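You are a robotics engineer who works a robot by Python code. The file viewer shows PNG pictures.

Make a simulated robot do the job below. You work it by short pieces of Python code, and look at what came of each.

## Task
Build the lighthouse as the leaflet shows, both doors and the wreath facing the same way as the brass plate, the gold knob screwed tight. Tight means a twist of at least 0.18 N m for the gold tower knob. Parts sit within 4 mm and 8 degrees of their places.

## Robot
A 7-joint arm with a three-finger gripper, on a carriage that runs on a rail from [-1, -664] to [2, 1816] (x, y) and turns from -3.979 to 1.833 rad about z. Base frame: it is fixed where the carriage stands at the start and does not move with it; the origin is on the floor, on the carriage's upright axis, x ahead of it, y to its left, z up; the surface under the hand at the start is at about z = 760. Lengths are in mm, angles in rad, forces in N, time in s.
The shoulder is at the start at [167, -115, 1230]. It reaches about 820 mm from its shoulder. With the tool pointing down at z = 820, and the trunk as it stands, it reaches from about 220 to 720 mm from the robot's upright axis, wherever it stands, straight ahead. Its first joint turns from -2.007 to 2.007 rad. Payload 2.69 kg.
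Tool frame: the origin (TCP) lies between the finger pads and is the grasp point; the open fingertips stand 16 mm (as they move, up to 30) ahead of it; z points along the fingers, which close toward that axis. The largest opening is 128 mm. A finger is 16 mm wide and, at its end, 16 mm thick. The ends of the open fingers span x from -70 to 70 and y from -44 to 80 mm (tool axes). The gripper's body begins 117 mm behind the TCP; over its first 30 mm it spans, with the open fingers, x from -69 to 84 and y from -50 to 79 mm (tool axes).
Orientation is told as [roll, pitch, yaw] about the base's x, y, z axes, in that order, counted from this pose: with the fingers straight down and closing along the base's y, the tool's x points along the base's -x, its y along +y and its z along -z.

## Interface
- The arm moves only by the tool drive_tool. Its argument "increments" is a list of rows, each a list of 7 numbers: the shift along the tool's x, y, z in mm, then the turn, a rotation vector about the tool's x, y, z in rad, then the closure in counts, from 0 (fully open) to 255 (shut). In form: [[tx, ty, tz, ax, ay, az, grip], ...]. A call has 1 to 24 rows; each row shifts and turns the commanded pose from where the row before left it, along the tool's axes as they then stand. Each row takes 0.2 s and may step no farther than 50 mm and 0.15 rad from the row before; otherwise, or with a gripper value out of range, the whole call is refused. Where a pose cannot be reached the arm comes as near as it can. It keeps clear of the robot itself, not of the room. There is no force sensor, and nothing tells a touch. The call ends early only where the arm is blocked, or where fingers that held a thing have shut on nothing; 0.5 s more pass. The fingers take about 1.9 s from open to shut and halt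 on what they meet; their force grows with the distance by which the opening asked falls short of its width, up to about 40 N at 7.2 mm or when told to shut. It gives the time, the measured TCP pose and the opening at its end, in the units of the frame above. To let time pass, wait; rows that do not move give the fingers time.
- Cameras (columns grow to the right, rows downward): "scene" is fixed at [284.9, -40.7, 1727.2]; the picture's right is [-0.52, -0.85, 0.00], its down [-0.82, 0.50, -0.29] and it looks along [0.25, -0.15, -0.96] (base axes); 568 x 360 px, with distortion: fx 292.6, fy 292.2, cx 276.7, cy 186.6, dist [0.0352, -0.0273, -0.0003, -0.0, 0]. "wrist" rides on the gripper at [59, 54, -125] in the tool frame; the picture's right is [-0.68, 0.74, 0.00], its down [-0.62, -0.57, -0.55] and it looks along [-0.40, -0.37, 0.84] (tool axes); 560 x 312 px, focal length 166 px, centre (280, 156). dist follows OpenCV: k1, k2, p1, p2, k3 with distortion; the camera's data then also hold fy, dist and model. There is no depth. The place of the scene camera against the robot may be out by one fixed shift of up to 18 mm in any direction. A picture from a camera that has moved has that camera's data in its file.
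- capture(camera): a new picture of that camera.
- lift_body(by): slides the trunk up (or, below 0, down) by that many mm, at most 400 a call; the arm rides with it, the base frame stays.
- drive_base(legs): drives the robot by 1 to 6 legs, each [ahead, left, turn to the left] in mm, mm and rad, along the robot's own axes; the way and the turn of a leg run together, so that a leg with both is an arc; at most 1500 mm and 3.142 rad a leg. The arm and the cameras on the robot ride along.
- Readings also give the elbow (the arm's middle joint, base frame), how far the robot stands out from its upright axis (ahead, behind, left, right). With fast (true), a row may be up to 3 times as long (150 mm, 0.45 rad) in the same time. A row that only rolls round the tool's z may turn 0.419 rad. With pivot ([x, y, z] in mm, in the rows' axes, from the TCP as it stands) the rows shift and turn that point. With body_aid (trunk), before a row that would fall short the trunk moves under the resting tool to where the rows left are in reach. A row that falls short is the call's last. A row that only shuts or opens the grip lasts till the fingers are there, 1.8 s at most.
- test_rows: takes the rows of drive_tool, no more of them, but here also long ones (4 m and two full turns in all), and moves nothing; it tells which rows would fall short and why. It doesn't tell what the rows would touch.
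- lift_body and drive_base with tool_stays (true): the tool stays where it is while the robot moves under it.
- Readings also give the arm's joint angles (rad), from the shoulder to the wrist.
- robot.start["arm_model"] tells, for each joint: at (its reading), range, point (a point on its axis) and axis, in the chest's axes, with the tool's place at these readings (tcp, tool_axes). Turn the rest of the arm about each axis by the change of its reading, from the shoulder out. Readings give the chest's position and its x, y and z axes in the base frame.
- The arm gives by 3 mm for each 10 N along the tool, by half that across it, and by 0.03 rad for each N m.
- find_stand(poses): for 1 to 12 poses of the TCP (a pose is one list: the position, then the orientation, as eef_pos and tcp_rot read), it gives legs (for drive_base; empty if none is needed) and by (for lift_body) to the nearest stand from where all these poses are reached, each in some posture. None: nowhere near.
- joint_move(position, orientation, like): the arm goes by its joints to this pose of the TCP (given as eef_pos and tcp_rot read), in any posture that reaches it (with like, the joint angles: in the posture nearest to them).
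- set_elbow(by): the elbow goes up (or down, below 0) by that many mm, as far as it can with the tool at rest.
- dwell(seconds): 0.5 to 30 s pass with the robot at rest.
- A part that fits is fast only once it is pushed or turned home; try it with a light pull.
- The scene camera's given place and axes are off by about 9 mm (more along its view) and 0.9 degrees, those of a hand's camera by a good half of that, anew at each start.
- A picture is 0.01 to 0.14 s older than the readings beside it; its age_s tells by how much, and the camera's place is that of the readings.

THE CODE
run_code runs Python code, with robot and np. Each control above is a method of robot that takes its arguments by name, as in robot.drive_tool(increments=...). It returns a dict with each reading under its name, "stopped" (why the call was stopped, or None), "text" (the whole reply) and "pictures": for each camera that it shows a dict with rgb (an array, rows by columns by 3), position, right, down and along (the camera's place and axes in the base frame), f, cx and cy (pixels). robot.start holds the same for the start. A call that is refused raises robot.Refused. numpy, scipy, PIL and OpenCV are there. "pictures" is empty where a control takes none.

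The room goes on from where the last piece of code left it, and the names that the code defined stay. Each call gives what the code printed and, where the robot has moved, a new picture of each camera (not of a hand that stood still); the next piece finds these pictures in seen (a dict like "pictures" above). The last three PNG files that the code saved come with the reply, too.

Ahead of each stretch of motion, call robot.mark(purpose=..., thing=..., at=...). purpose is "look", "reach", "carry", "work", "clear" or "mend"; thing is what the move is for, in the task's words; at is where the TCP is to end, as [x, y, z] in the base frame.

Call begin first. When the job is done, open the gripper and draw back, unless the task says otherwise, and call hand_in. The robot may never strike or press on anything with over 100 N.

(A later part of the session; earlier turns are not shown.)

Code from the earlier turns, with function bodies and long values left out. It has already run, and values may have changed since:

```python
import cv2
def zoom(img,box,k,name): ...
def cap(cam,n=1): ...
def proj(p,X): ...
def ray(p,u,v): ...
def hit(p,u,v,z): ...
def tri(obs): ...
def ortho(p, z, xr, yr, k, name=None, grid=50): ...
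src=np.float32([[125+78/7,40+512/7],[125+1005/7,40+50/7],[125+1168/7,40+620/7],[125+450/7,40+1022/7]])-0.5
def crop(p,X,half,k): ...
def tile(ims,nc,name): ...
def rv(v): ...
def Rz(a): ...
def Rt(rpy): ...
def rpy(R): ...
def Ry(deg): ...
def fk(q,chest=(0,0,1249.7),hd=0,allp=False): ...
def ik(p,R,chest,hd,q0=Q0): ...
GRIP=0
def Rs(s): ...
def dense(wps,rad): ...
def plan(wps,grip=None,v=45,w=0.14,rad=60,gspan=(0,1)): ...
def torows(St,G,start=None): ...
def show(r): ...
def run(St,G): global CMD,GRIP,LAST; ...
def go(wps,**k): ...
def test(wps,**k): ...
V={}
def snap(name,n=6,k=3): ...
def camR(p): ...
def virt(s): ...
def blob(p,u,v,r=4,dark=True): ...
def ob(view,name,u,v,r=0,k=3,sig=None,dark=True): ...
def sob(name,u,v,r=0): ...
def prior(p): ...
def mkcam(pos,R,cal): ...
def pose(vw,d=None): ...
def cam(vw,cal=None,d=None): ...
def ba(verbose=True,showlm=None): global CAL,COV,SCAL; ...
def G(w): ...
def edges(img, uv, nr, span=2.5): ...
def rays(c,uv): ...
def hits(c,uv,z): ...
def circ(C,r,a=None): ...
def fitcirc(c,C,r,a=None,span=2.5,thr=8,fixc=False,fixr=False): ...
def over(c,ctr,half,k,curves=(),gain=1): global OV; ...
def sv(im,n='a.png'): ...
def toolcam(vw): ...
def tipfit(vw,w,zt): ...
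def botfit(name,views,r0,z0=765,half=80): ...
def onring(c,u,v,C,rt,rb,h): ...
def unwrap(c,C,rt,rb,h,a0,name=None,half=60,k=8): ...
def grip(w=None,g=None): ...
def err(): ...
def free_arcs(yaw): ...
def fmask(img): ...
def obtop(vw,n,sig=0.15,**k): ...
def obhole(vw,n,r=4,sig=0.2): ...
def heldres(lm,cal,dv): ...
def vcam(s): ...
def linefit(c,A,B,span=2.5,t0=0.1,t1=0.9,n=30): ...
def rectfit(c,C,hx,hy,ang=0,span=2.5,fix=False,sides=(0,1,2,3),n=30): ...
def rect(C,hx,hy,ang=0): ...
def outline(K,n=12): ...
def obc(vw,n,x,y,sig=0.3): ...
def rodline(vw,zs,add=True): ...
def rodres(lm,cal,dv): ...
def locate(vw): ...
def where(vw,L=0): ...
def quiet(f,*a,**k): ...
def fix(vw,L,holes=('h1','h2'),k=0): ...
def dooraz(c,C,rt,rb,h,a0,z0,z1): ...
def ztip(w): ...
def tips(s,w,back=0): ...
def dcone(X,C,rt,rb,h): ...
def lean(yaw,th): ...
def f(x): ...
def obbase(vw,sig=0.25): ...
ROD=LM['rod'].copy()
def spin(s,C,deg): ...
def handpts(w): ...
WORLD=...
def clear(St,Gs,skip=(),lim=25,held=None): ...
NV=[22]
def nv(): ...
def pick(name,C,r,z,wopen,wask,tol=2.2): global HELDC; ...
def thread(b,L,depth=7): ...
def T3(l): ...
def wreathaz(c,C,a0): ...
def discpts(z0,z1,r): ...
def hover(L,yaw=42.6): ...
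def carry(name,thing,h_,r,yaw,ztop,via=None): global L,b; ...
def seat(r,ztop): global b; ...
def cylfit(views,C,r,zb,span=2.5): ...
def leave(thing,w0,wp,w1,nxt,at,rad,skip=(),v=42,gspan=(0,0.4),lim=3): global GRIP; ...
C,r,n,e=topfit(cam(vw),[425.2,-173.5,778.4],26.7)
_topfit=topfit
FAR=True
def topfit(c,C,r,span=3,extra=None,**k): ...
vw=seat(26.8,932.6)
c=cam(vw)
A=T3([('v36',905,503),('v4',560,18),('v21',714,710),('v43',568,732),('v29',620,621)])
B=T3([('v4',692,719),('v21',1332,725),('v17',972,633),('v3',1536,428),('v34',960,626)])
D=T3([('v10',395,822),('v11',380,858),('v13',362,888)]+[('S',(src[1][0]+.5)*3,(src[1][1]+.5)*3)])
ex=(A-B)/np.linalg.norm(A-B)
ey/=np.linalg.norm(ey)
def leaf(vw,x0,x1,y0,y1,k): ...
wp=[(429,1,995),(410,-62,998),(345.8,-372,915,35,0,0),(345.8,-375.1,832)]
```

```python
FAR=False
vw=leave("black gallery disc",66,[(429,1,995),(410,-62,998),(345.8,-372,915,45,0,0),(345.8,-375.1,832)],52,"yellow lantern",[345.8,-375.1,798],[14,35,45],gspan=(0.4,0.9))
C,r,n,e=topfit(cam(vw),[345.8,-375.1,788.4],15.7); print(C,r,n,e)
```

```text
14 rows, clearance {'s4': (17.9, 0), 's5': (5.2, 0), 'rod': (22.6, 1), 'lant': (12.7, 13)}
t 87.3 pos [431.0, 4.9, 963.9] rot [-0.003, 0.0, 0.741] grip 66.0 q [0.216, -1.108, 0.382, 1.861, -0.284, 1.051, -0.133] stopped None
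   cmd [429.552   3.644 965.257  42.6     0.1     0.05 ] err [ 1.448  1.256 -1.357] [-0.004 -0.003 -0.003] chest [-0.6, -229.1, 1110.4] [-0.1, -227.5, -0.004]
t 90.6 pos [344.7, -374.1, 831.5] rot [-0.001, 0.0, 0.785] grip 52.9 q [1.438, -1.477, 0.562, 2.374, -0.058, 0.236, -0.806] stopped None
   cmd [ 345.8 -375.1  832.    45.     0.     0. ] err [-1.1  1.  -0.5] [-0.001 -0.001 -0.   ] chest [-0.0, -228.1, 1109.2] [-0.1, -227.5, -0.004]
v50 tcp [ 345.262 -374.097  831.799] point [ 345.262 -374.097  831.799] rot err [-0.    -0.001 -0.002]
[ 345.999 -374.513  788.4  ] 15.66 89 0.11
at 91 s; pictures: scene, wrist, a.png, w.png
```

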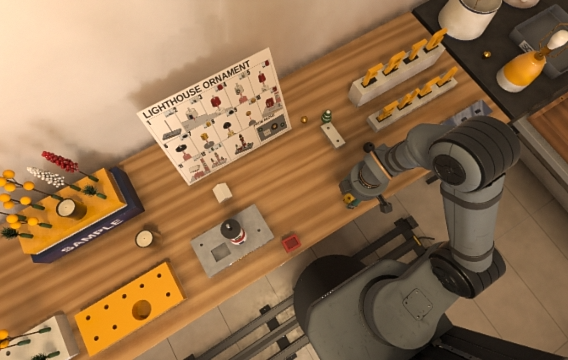

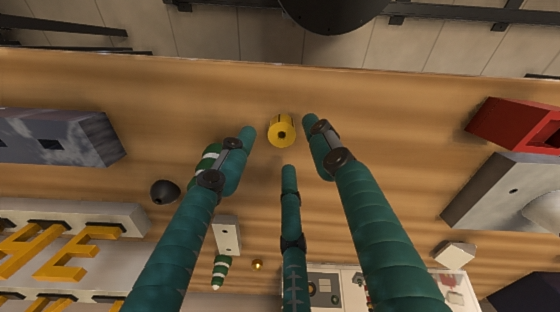

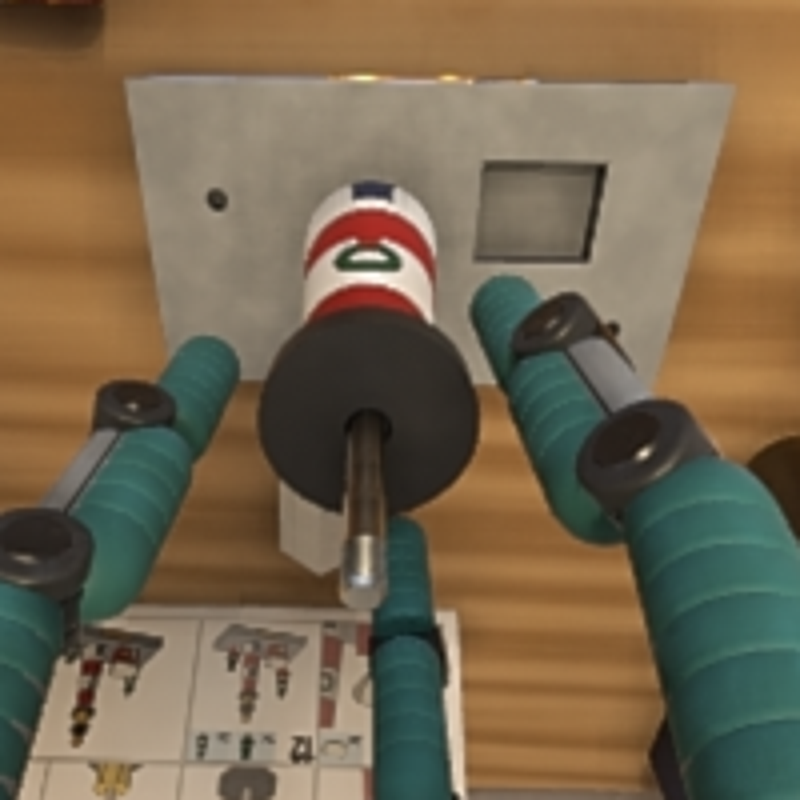

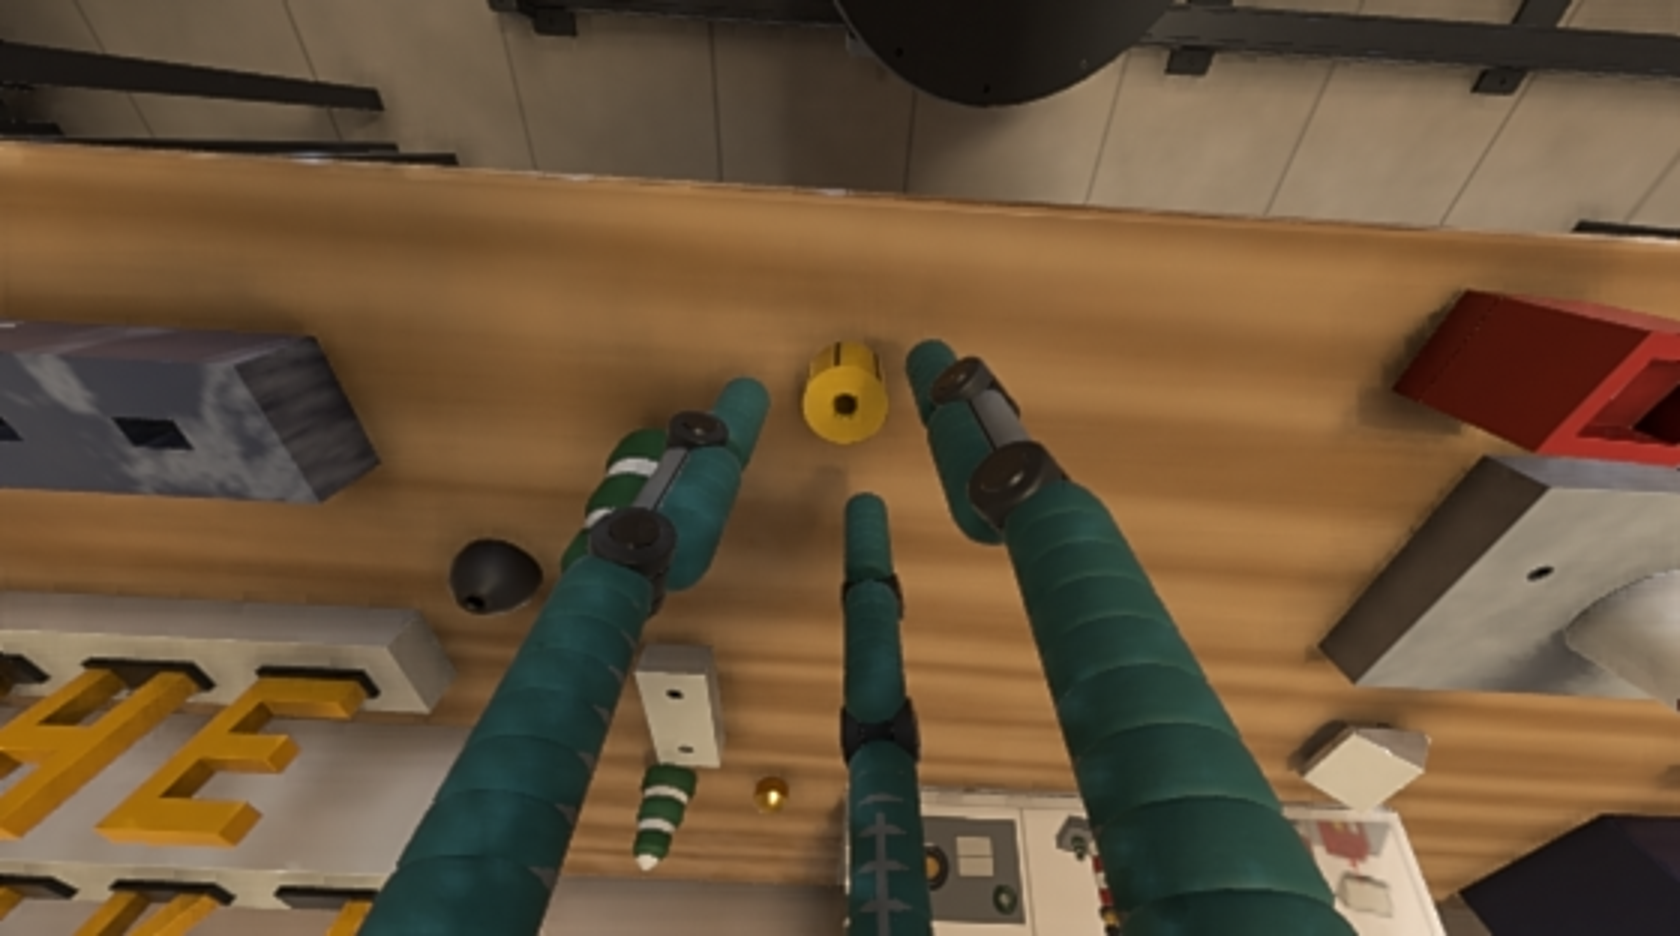

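```python
assert pick('lant',np.array([346.2,-375.3,788.4]),15.7,798.5,45,28)
carry('lant',"yellow lantern",26,15.7,30,948.5)
vw=seat(15.7,948.5); c=cam(vw); C,r,n,e=topfit(c,[*ROD[:2],974.5],15.7); print(C,r)
unwrap(c,C,15.7,15.7,26,180,'a.png',half=60,k=4);
```

```text
t 92.0 pos [346.3, -373.8, 798.6] rot [-0.001, 0.0, 0.785] grip 44.6 q [1.45, -1.491, 0.691, 2.354, -0.03, 0.108, -0.77] stopped None
   cmd [ 346.2 -375.3  798.5   45.     0.     0. ] err [0.1 1.5 0.1] [-0.001 -0.001 -0.   ] chest [0.1, -227.9, 1109.2] [-0.1, -227.5, -0.004]
[ 346.122 -374.16   788.4  ] 15.65 86 0.11 [ 346.221 -373.624  798.479]
t 92.8 pos [346.3, -373.8, 798.6] rot [-0.001, 0.0, 0.785] grip 30.3 q [1.45, -1.491, 0.691, 2.354, -0.03, 0.108, -0.77] stopped None
   cmd [ 346.2 -375.3  798.5   45.     0.     0. ] err [0.1 1.5 0.1] [-0.001 -0.001 -0.   ] chest [0.1, -228.0, 1109.2] [-0.1, -227.5, -0.004]
in hand (array([-0.533, -0.149, 10.08 ]), np.float64(15.59), 59, np.float64(0.1))
v52 tcp [ 346.223 -373.657  798.48 ] point [ 346.223 -373.657  798.48 ] rot err [-0.    -0.001 -0.   ]
14 rows, clearance {'rod': (6.9, 13)}
t 96.1 pos [431.0, 1.2, 1050.5] rot [-0.004, 0.001, 0.522] grip 30.3 q [0.478, -1.4, 0.417, 1.424, -0.459, 1.553, -0.056] stopped None
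   cmd [ 430.023    2.113 1049.716   30.       0.1      0.05 ] err [ 0.977 -0.913  0.784] [-0.006 -0.002 -0.002] chest [-0.1, -228.4, 1109.5] [-0.1, -227.5, -0.004]
v53 tcp [ 430.503    2.072 1049.821] point [ 430.511    1.937 1013.741] rot err [-0.004 -0.    -0.002]
(array([-0.538, -0.086, 10.08 ]), np.float64(15.57), 48, np.float64(0.12)) [-0.588  1.875 -7.105]
t 97.6 pos [430.9, 5.8, 1036.3] rot [-0.004, -0.001, 0.522] grip 30.3 q [0.496, -1.422, 0.436, 1.449, -0.436, 1.492, -0.028] stopped None
   cmd [ 429.494    3.8   1035.611   30.       0.1      0.05 ] err [1.406 2.    0.689] [-0.005 -0.004 -0.002] chest [-0.0, -228.1, 1109.5] [-0.1, -227.5, -0.004]
v54 tcp [ 430.009    4.517 1035.939] point [430.035   4.414 999.859] rot err [-0.003 -0.001 -0.002]
blocked by 0.22258647503485918
(array([-0.506, -0.173, 10.08 ]), np.float64(15.5), 48, np.float64(0.11))
t 99.5 pos [428.7, 4.2, 984.1] rot [-0.002, -0.001, 0.522] grip 30.3 q [0.559, -1.491, 0.518, 1.534, -0.36, 1.283, 0.051] stopped None
   cmd [429.427   3.839 984.28   30.      0.1     0.05 ] err [-0.727  0.361 -0.18 ] [-0.003 -0.003 -0.002] chest [-0.1, -228.1, 1109.5] [-0.1, -227.5, -0.004]
v55 tcp [429.424   4.389 983.9  ] point [429.486   4.323 947.82 ] rot err [-0.002 -0.002 -0.001]
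[429.721   4.492 974.5  ] 15.6
at 99 s; pictures: scene, wrist, w.png, a.png
```

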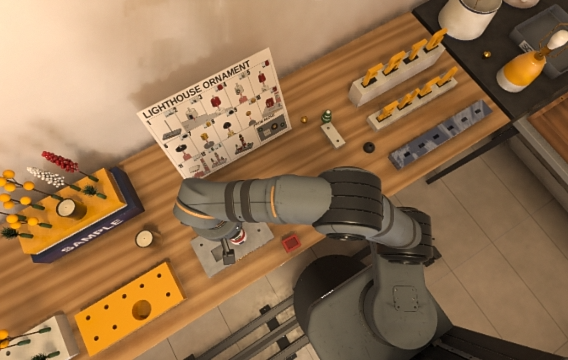

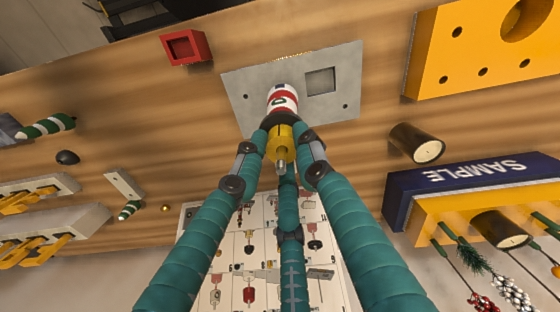

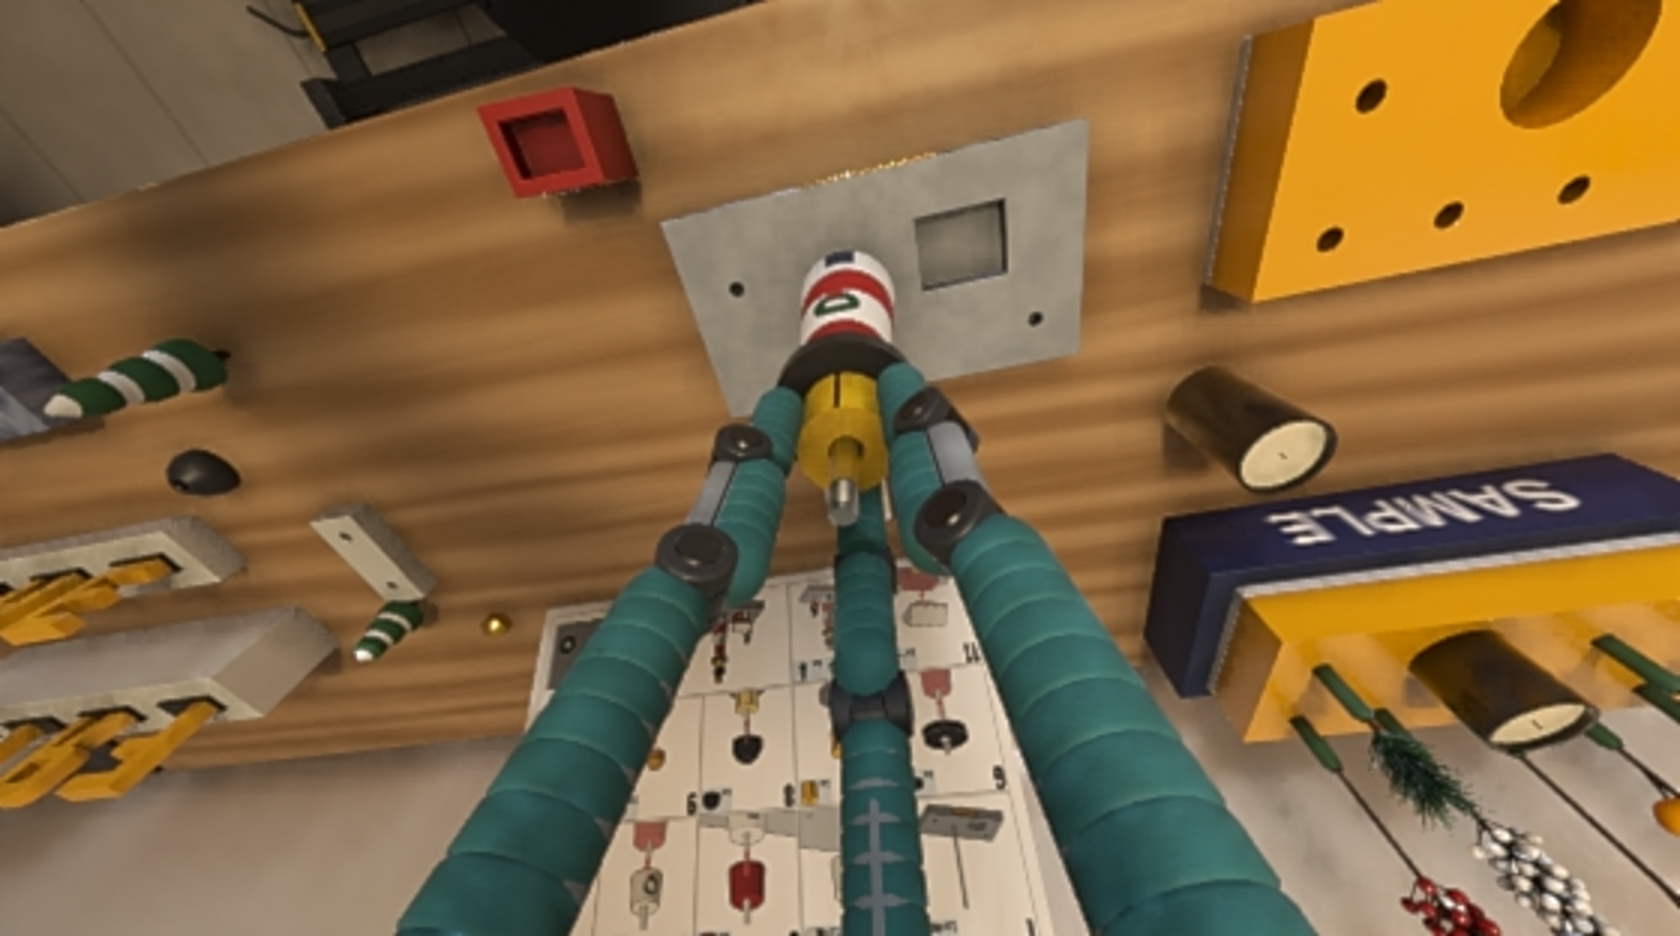

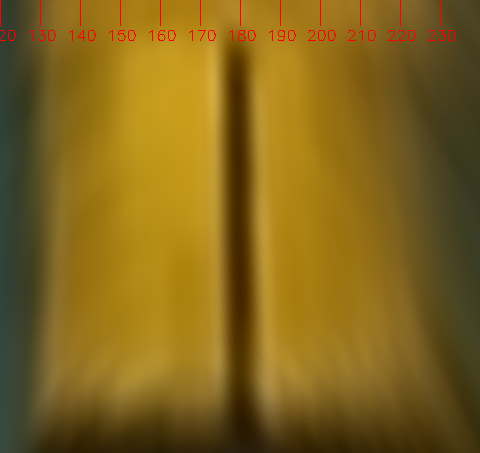

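```python
WORLD['s6']=(430,3.8,15.7,948,974.5)
T3([('v50',430,712),('v36',190,262),('v21',210,616),('v3',390,482)]); T3([('v50',385,648),('v36',48,34),('v21',135,527),('v3',322,388)])
print(hit(cam('v50'),250/3,835/3,860),hit(cam('S'),396,101.5,860))
WORLD['E']=(535,-650,35,762,880)
vw=leave("yellow lantern",46,[(429,1,1022),(400,-62,1030,36),(462,-330,985,42.6),(462.6,-548,915,42.6,0,0),(462.6,-550.2,826)],62,"black dome",[462.6,-550.2,794],[16,35,100,45])
c=cam(vw); print(topfit(c,[462.6,-550.2,762.5],20.5,extra=np.arange(110,251,4)))
sv(over(c,[462.6,-550.2,775],22,18,[circ([462.6,-550.2,762.5],20.5),circ([462.6,-550.2,786.5],6)],gain=2),'b.png')
```

```text
[ 559.8 -611.3  788. ] [array([-0.9,  0. ]), array([1.3, 0.8]), array([0.4, 1. ]), array([-0.3, -1.1])]
[ 499.2 -609.4  787. ] [array([ 0.7, -1.2]), array([2.6, 0.7]), array([-0.8,  1.7]), array([-1.3, -0.3])]
[ 539.772 -630.986  860.   ] [ 532.6   -683.138  860.   ]
19 rows, clearance {'rod': (15.2, 1), 's5': (10.0, 0), 's6': (7.0, 0), 'cap': (16.1, 18)}
t 100.2 pos [428.6, 4.2, 984.1] rot [-0.002, -0.001, 0.522] grip 45.7 q [0.56, -1.491, 0.518, 1.536, -0.36, 1.283, 0.051] stopped None
   cmd [429.427   3.839 984.28   30.      0.1     0.05 ] err [-0.827  0.361 -0.18 ] [-0.003 -0.003 -0.002] chest [-0.0, -228.1, 1109.5] [-0.1, -227.5, -0.004]
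t 104.5 pos [463.0, -549.4, 826.8] rot [-0.005, 0.001, 0.742] grip 61.5 q [1.375, -0.958, 0.852, 1.648, -0.197, 0.742, -1.349] stopped None
   cmd [ 462.6 -550.2  826.    42.6    0.     0. ] err [0.4 0.8 0.8] [-0.004 -0.003 -0.002] chest [-0.2, -228.0, 1109.4] [-0.1, -227.5, -0.004]
v57 tcp [ 462.849 -549.337  826.704] point [ 462.849 -549.337  826.704] rot err [-0.005 -0.002 -0.001]
(array([ 463.358, -551.497,  762.5  ]), np.float64(20.19), 36, np.float64(0.01))
at 104 s; pictures: scene, wrist, a.png, w.png, b.png
```

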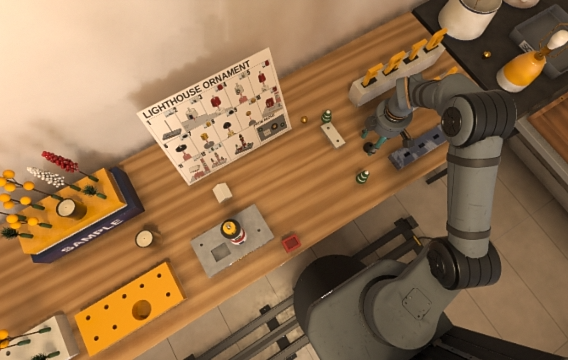

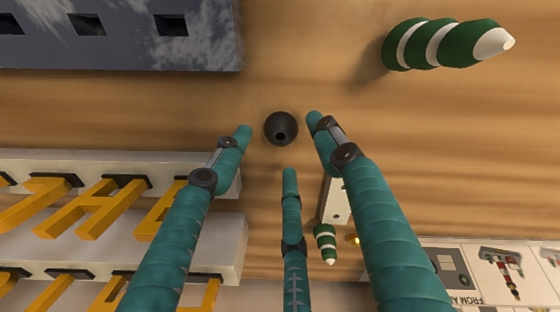

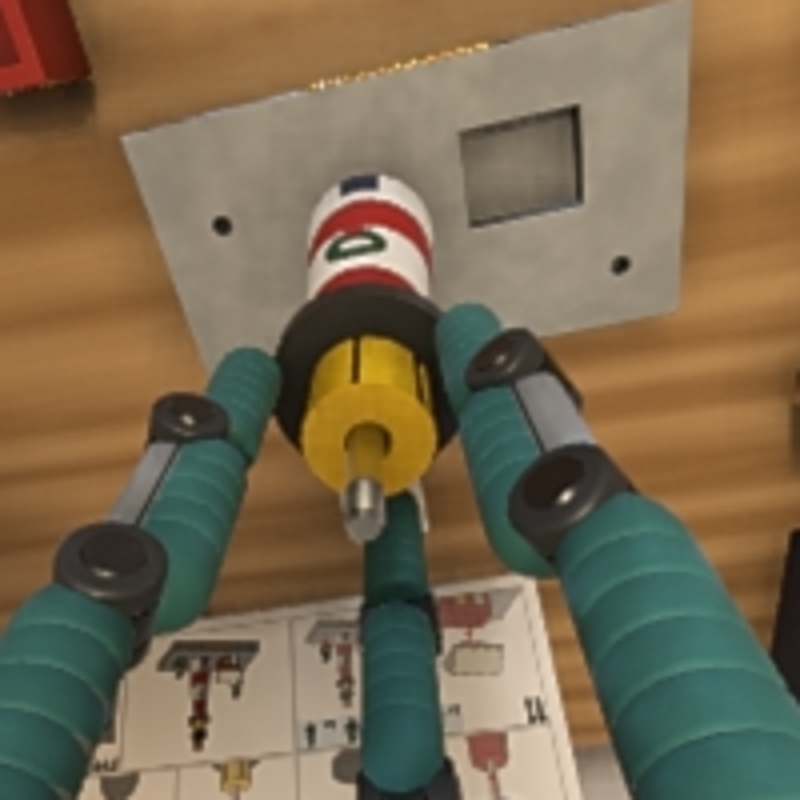

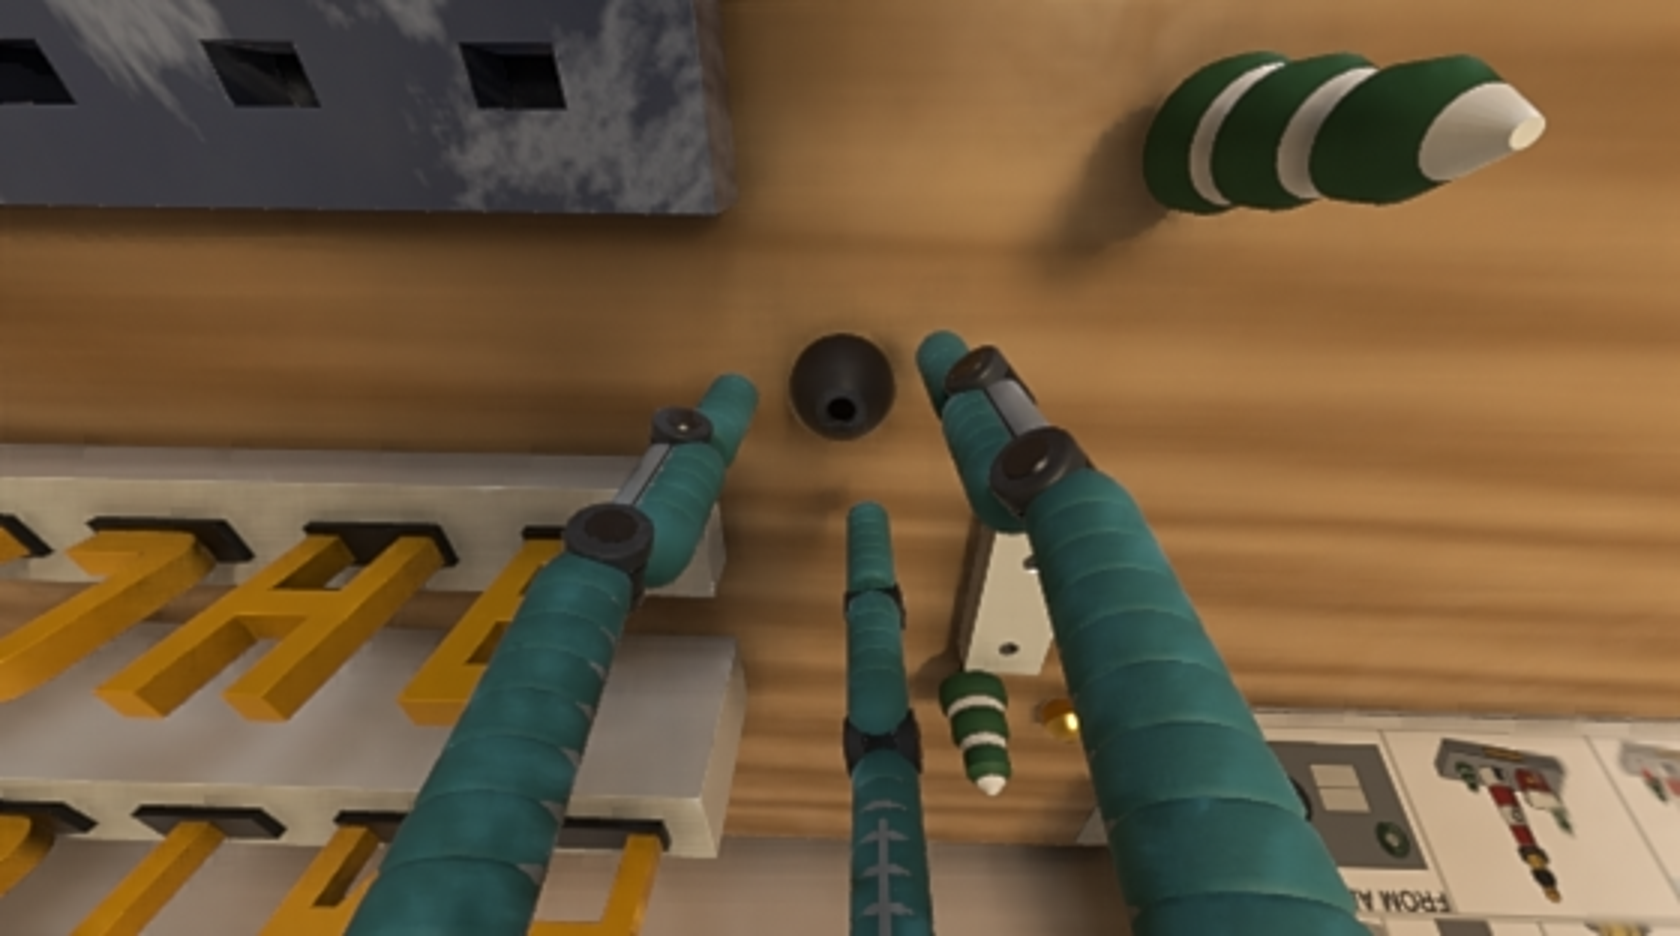

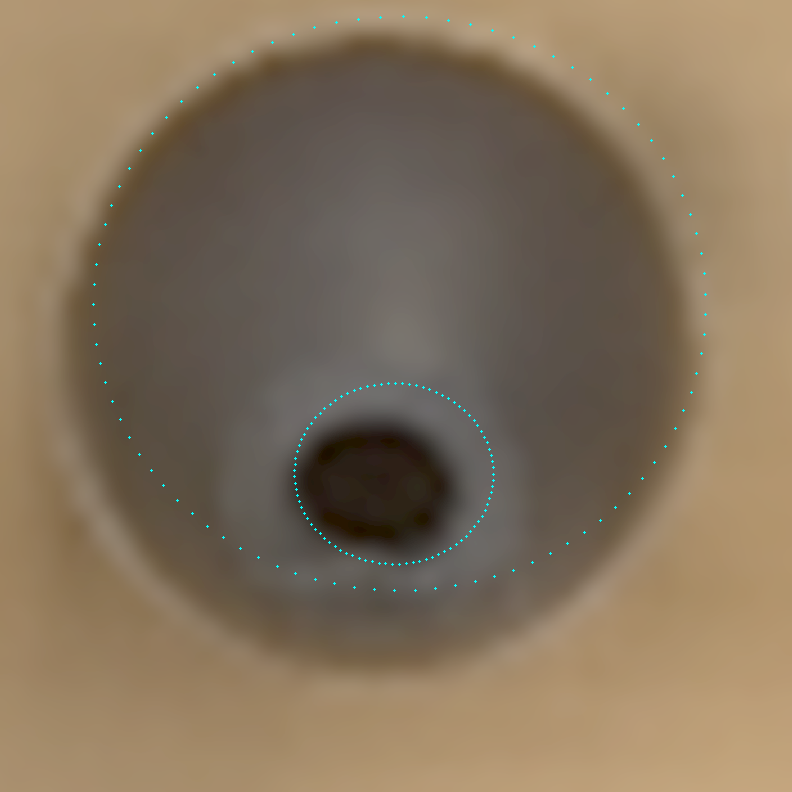

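```python
ARC='near'
def topfit(c,C,r,span=3,extra=None,**k):
    if ARC and extra is None:
        az=np.degrees(np.arctan2(*(c['position']-np.array(C,float))[1::-1]))
        if ARC=='near': extra=az+np.arange(-72,73,3.); k['fixr']=True
        else: extra=az+180+np.arange(-100,101,3.)
    return _topfit(c,C,r,span,extra,**k)
ok=pick('cap',np.array([463.3,-552.1,762.5]),20.2,793.1,54,34.8); print(ok)
vw='v%d'%NV[0]; t=toolcam(vw); sv(over(t,[0,0,20],26,16,[circ(HELDC[0],20.2),circ(HELDC[0]-[0,0,24],6)],gain=2),'b.png')
```

```text
t 105.7 pos [462.7, -551.4, 793.5] rot [-0.004, 0.002, 0.745] grip 53.7 q [1.372, -0.951, 0.937, 1.632, -0.175, 0.66, -1.332] stopped None
   cmd [ 463.3 -552.1  793.1   42.6    0.     0. ] err [-0.6  0.7  0.4] [-0.004 -0.001  0.001] chest [0.1, -228.1, 1109.4] [-0.1, -227.5, -0.004]
[ 463.477 -551.417  762.5  ] 20.2 49 0.1 [ 462.991 -550.773  793.715]
t 106.9 pos [462.5, -551.3, 793.8] rot [-0.003, 0.002, 0.742] grip 41.1 q [1.374, -0.951, 0.937, 1.634, -0.175, 0.66, -1.33] stopped None
   cmd [ 463.3 -552.1  793.1   42.6    0.     0. ] err [-0.8  0.8  0.7] [-0.004 -0.001 -0.002] chest [-0.0, -228.1, 1109.4] [-0.1, -227.5, -0.004]
in hand (array([ 0.099,  0.319, 31.258]), np.float64(20.2), 37, np.float64(0.01))
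v59 tcp [ 462.319 -550.864  793.758] point [ 462.319 -550.864  793.758] rot err [-0.004 -0.001 -0.002]
True
at 107 s; pictures: scene, wrist, w.png, b.png
```

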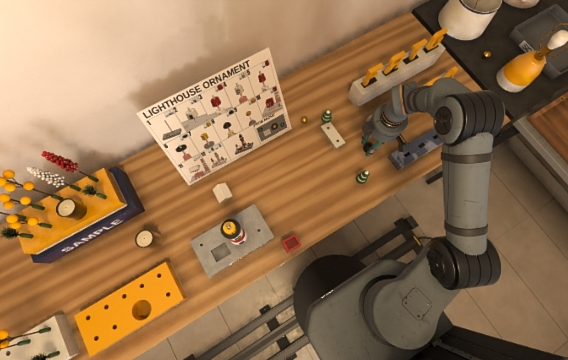

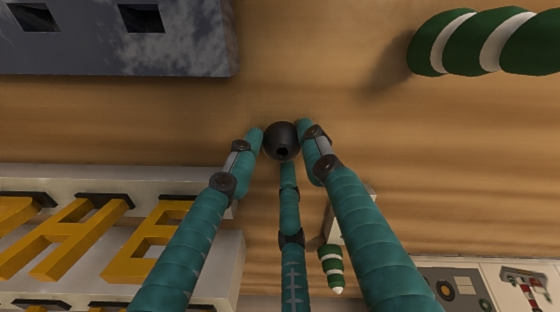

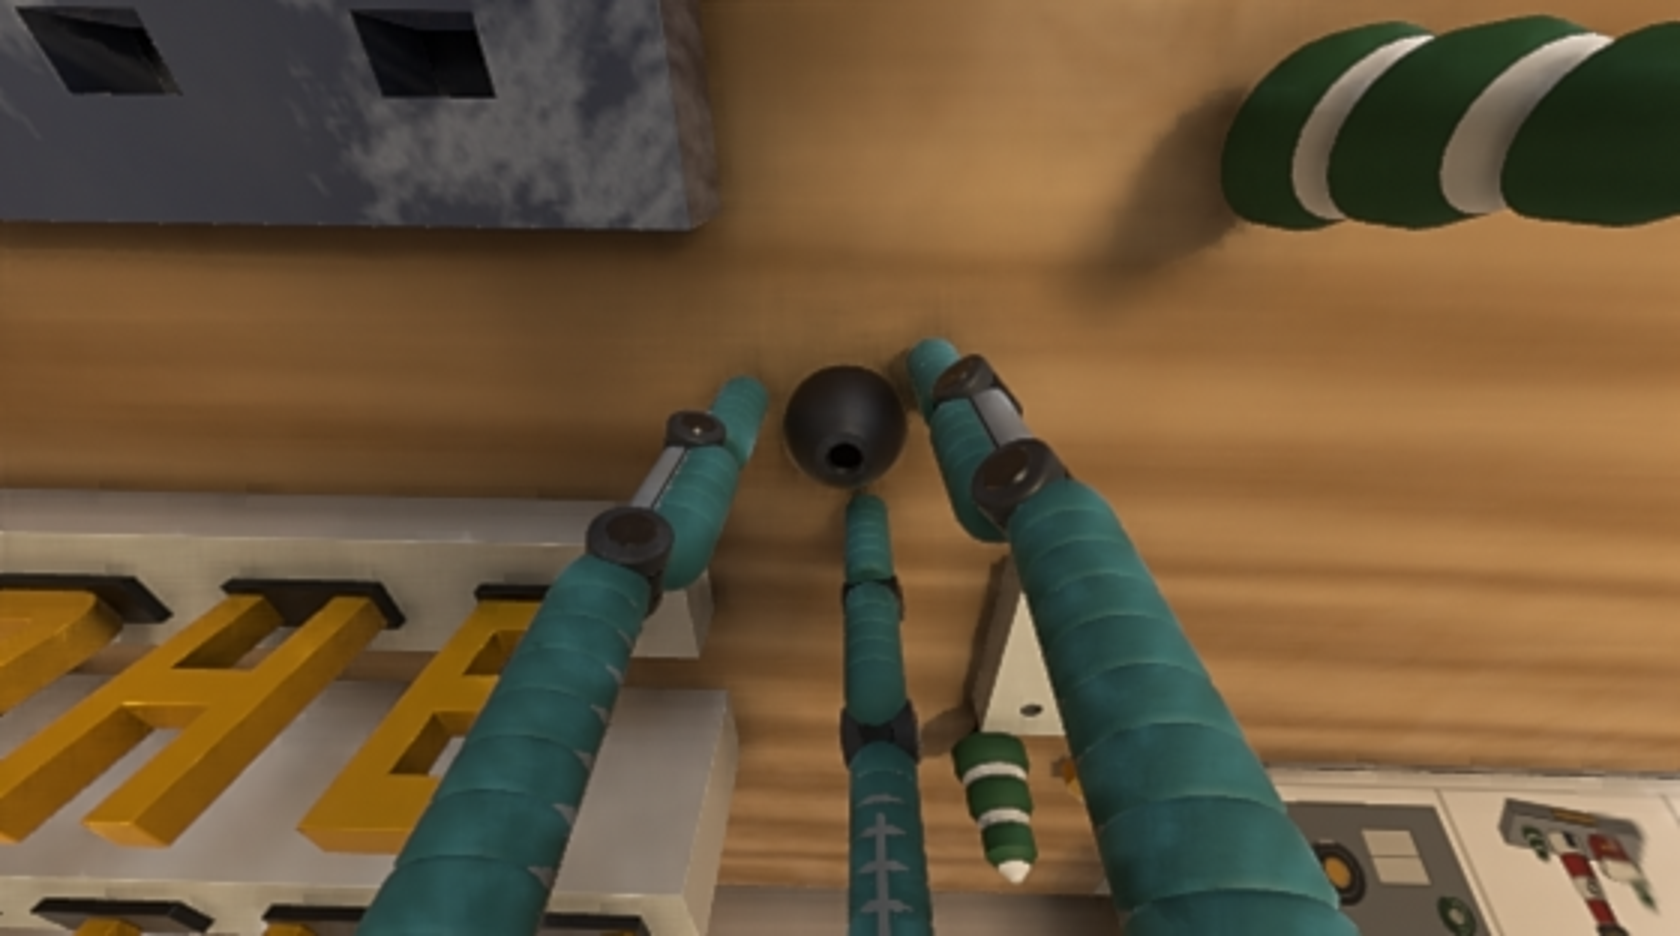

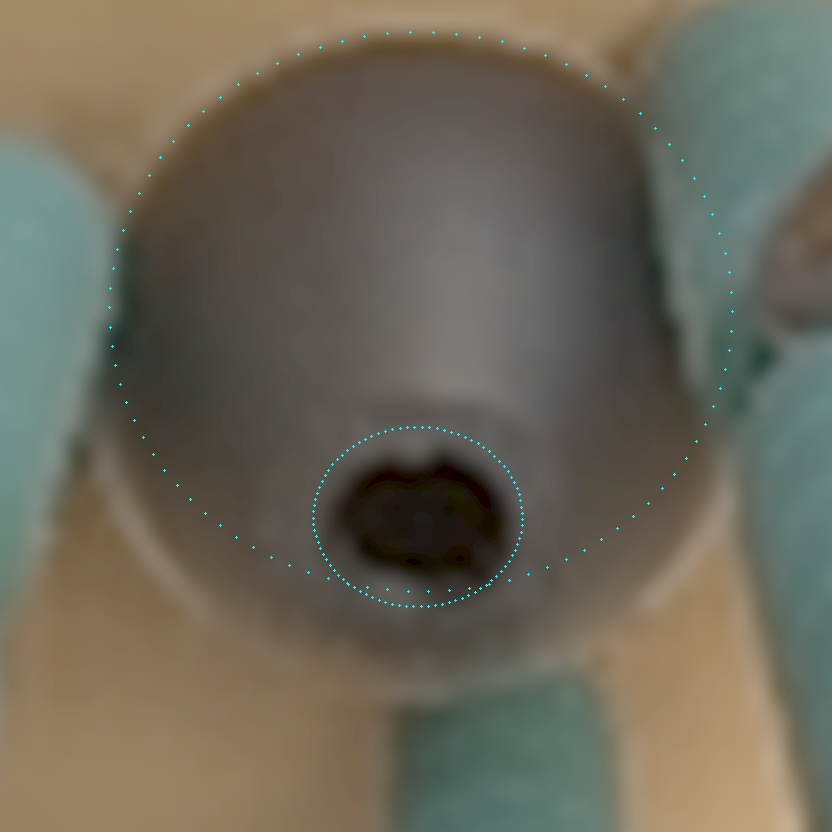

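```python
topfit_std=topfit
def caphole(c,C,r,span=3,extra=None,**k):
    if extra is not None: return _topfit(c,C,r,span,extra,**k)
    u,v=blob(c,*proj(c,[0,0,7.3]),6.5); X=hit(c,u,v,7.3); return np.array([X[0],X[1],C[2]]),r,0,0
topfit=caphole; HELDC=caphole(t,HELDC[0],20.2); print(HELDC)
try:
    carry('cap',"black dome",0,20.2,42.6,974.2,via=[(463.3,-549,905),(440,-85,1068)])
    vw=seat(20.2,974.2)
finally: topfit=topfit_std
c=cam(vw); sv(over(c,[*ROD[:2],990],30,14,[circ([*ROD[:2],974.2],20.2),circ([*ROD[:2],998.2],8),circ(ROD,3.3,np.arange(0,360,20))],gain=1.8),'b.png')
```

```text
(array([-0.473,  0.208, 31.258]), 20.2, 0, 0)
18 rows, clearance {'rod': (6.9, 17)}
t 111.0 pos [429.9, 2.1, 1045.6] rot [-0.002, -0.002, 0.743] grip 41.1 q [0.489, -1.414, 0.421, 1.442, -0.447, 1.52, -0.26] stopped None
   cmd [ 430.023    2.113 1044.894   42.6      0.1      0.05 ] err [-0.123 -0.013  0.706] [-0.002 -0.004 -0.001] chest [0.4, -228.6, 1111.5] [-0.1, -227.5, -0.004]
v60 tcp [ 429.936    2.777 1045.131] point [ 430.025    2.747 1013.874] rot err [-0.001 -0.003 -0.002]
(array([-0.254,  0.299, 31.258]), 20.2, 0, 0) [-0.102  1.066 -7.237]
t 112.2 pos [430.8, 4.7, 1030.9] rot [-0.002, -0.002, 0.743] grip 41.1 q [0.504, -1.433, 0.443, 1.464, -0.424, 1.461, -0.236] stopped None
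   cmd [ 429.931    3.072 1030.657   42.6      0.1      0.05 ] err [0.869 1.628 0.243] [-0.002 -0.004 -0.001] chest [0.5, -228.5, 1111.5] [-0.1, -227.5, -0.004]
v61 tcp [ 430.127    4.254 1030.976] point [430.194   4.224 999.719] rot err [-0.001 -0.002 -0.001]
blocked by 0.0821614941739881
(array([-0.324,  0.181, 31.258]), 20.2, 0, 0)
t 113.4 pos [430.5, 4.3, 1006.8] rot [-0.004, -0.002, 0.743] grip 41.1 q [0.536, -1.466, 0.482, 1.506, -0.387, 1.36, -0.197] stopped None
   cmd [ 429.769    3.225 1005.158   42.6      0.1      0.05 ] err [0.731 1.075 1.642] [-0.003 -0.005 -0.001] chest [0.5, -228.5, 1111.5] [-0.1, -227.5, -0.004]
v62 tcp [ 430.24     4.218 1006.109] point [430.334   4.187 974.851] rot err [-0.001 -0.003 -0.002]
at 113 s; pictures: scene, wrist, w.png, b.png
```

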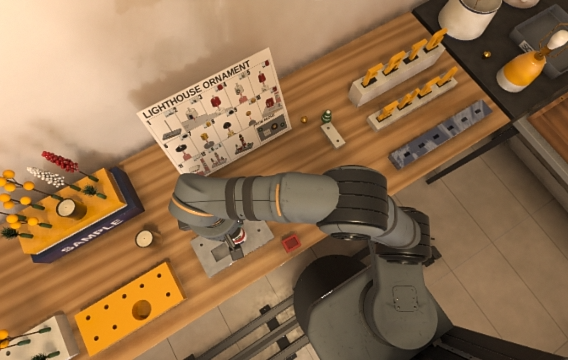

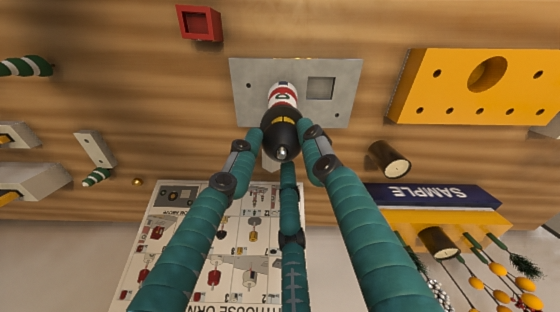

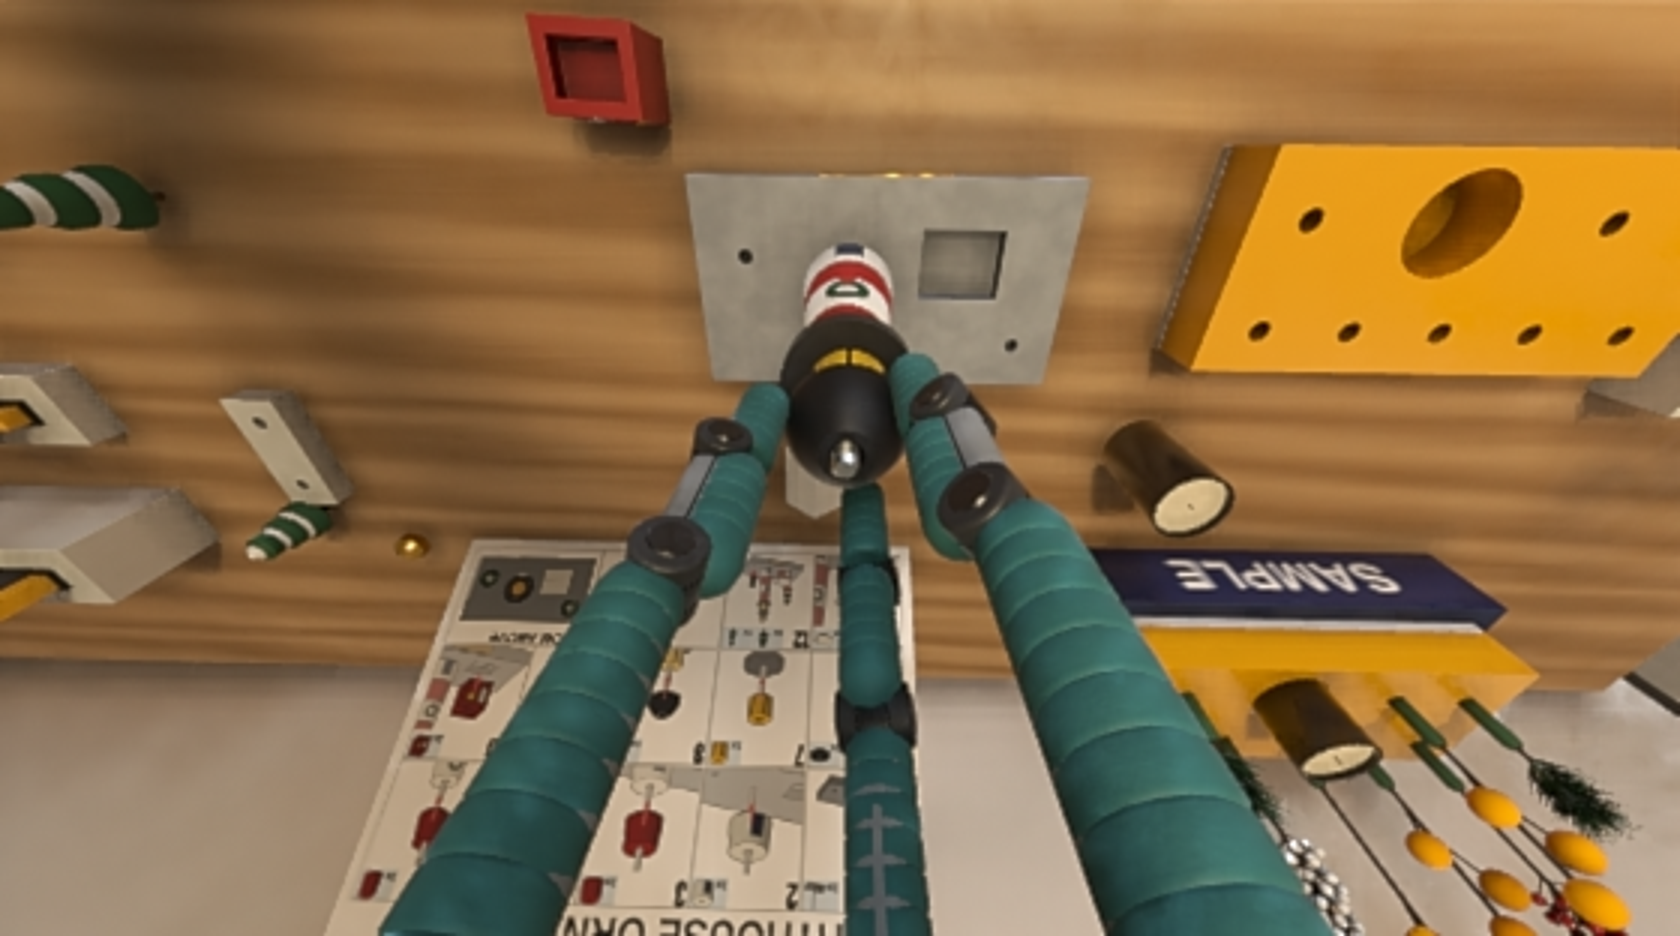

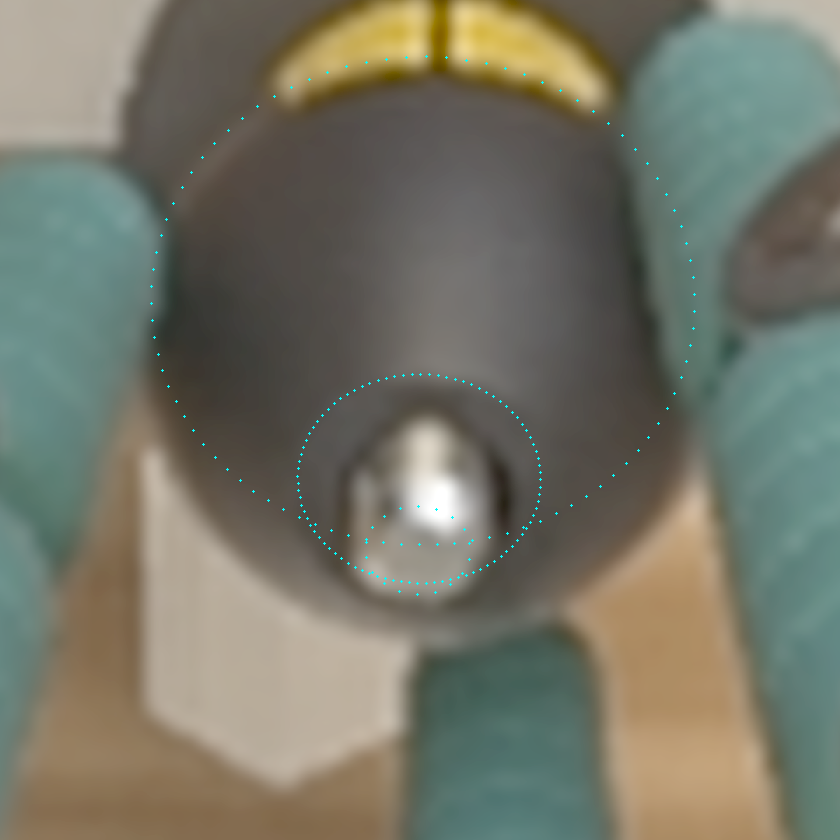

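```python
WORLD['s7']=(430,3.8,20.5,974,990); WORLD['s8']=(430,3.8,14,990,998.5)
for i,t_ in enumerate(np.linspace(0,1,16)): X=A+(D-A)*t_; WORLD['leaf%d'%i]=(X[0]+4,X[1]+6,8,X[2]-9,X[2]+9)
wp=[(430,1,1050),(455,-70,1052,50),(672,-408,905,86,0,0),(677.5,-413.4,824)]
test(wp,rad=[16,40,50]); test([(677.5,-413.4,824,86,0,0),(677.5,-413.4,790)])
```

```text
16 rows: every row is in reach
14 rows: every row is in reach
at 113 s; pictures: scene, wrist
```

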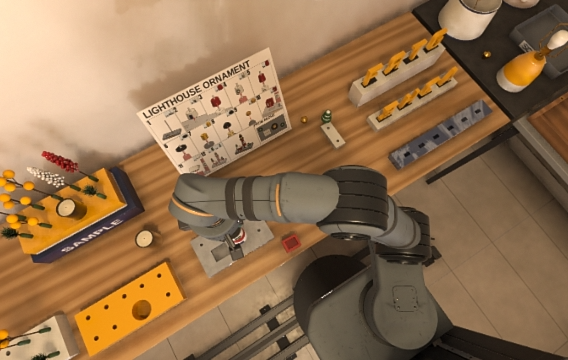

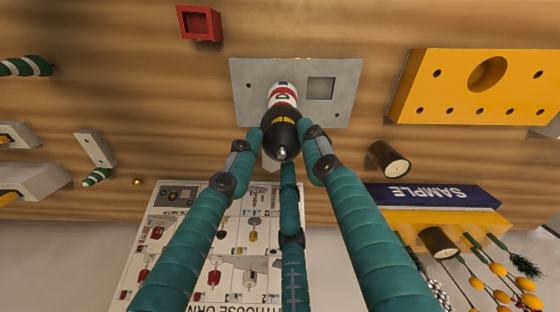

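```python
wp=[(430,2,1052),(455,-70,1054,50),(662,-412,910,86,0,0),(677.5,-413.4,850),(677.5,-413.4,822)]
vw=leave("black dome",54,wp,44,"gold tower knob",[677.5,-413.4,793],[14,40,50,14],gspan=(0.4,0.9))
c=cam(vw); K=np.array([677.5,-413.4,762.5])
tile([over(cam(v),K+[0,0,10],16,20,[circ(K,11.5,np.arange(0,360,10)),circ(K+[0,0,12],11.5,np.arange(0,360,10))],gain=1.3) for v in(vw,'v30')],2,'b.png')
```

```text
17 rows, clearance {'rod': (18.5, 2), 's6': (15.0, 0), 's7': (6.2, 0), 's8': (12.6, 0), 'leaf2': (22.7, 16), 'leaf3': (20.7, 16), 'leaf4': (20.7, 16), 'knob': (15.5, 16), 'leaf1': (24.7, 16)}
t 114.2 pos [428.9, 4.4, 1004.8] rot [-0.004, -0.002, 0.743] grip 54.0 q [0.538, -1.468, 0.483, 1.51, -0.386, 1.354, -0.194] stopped None
   cmd [ 429.769    3.225 1005.158   42.6      0.1      0.05 ] err [-0.869  1.175 -0.358] [-0.003 -0.005 -0.001] chest [0.5, -228.5, 1111.5] [-0.1, -227.5, -0.004]
t 118.1 pos [676.9, -414.6, 823.0] rot [0.001, 0.003, 1.497] grip 43.7 q [0.689, -0.522, 1.208, 0.843, -0.363, 1.285, -2.023] stopped None
   cmd [ 677.5 -413.4  822.    86.     0.     0. ] err [-0.6 -1.2  1. ] [-0.003  0.001 -0.004] chest [0.3, -228.4, 1111.1] [-0.1, -227.4, -0.004]
v64 tcp [ 677.427 -413.957  823.131] point [ 677.427 -413.957  823.131] rot err [-0.004  0.001 -0.003]
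at 118 s; pictures: scene, wrist, a.png, w.png, b.png
```

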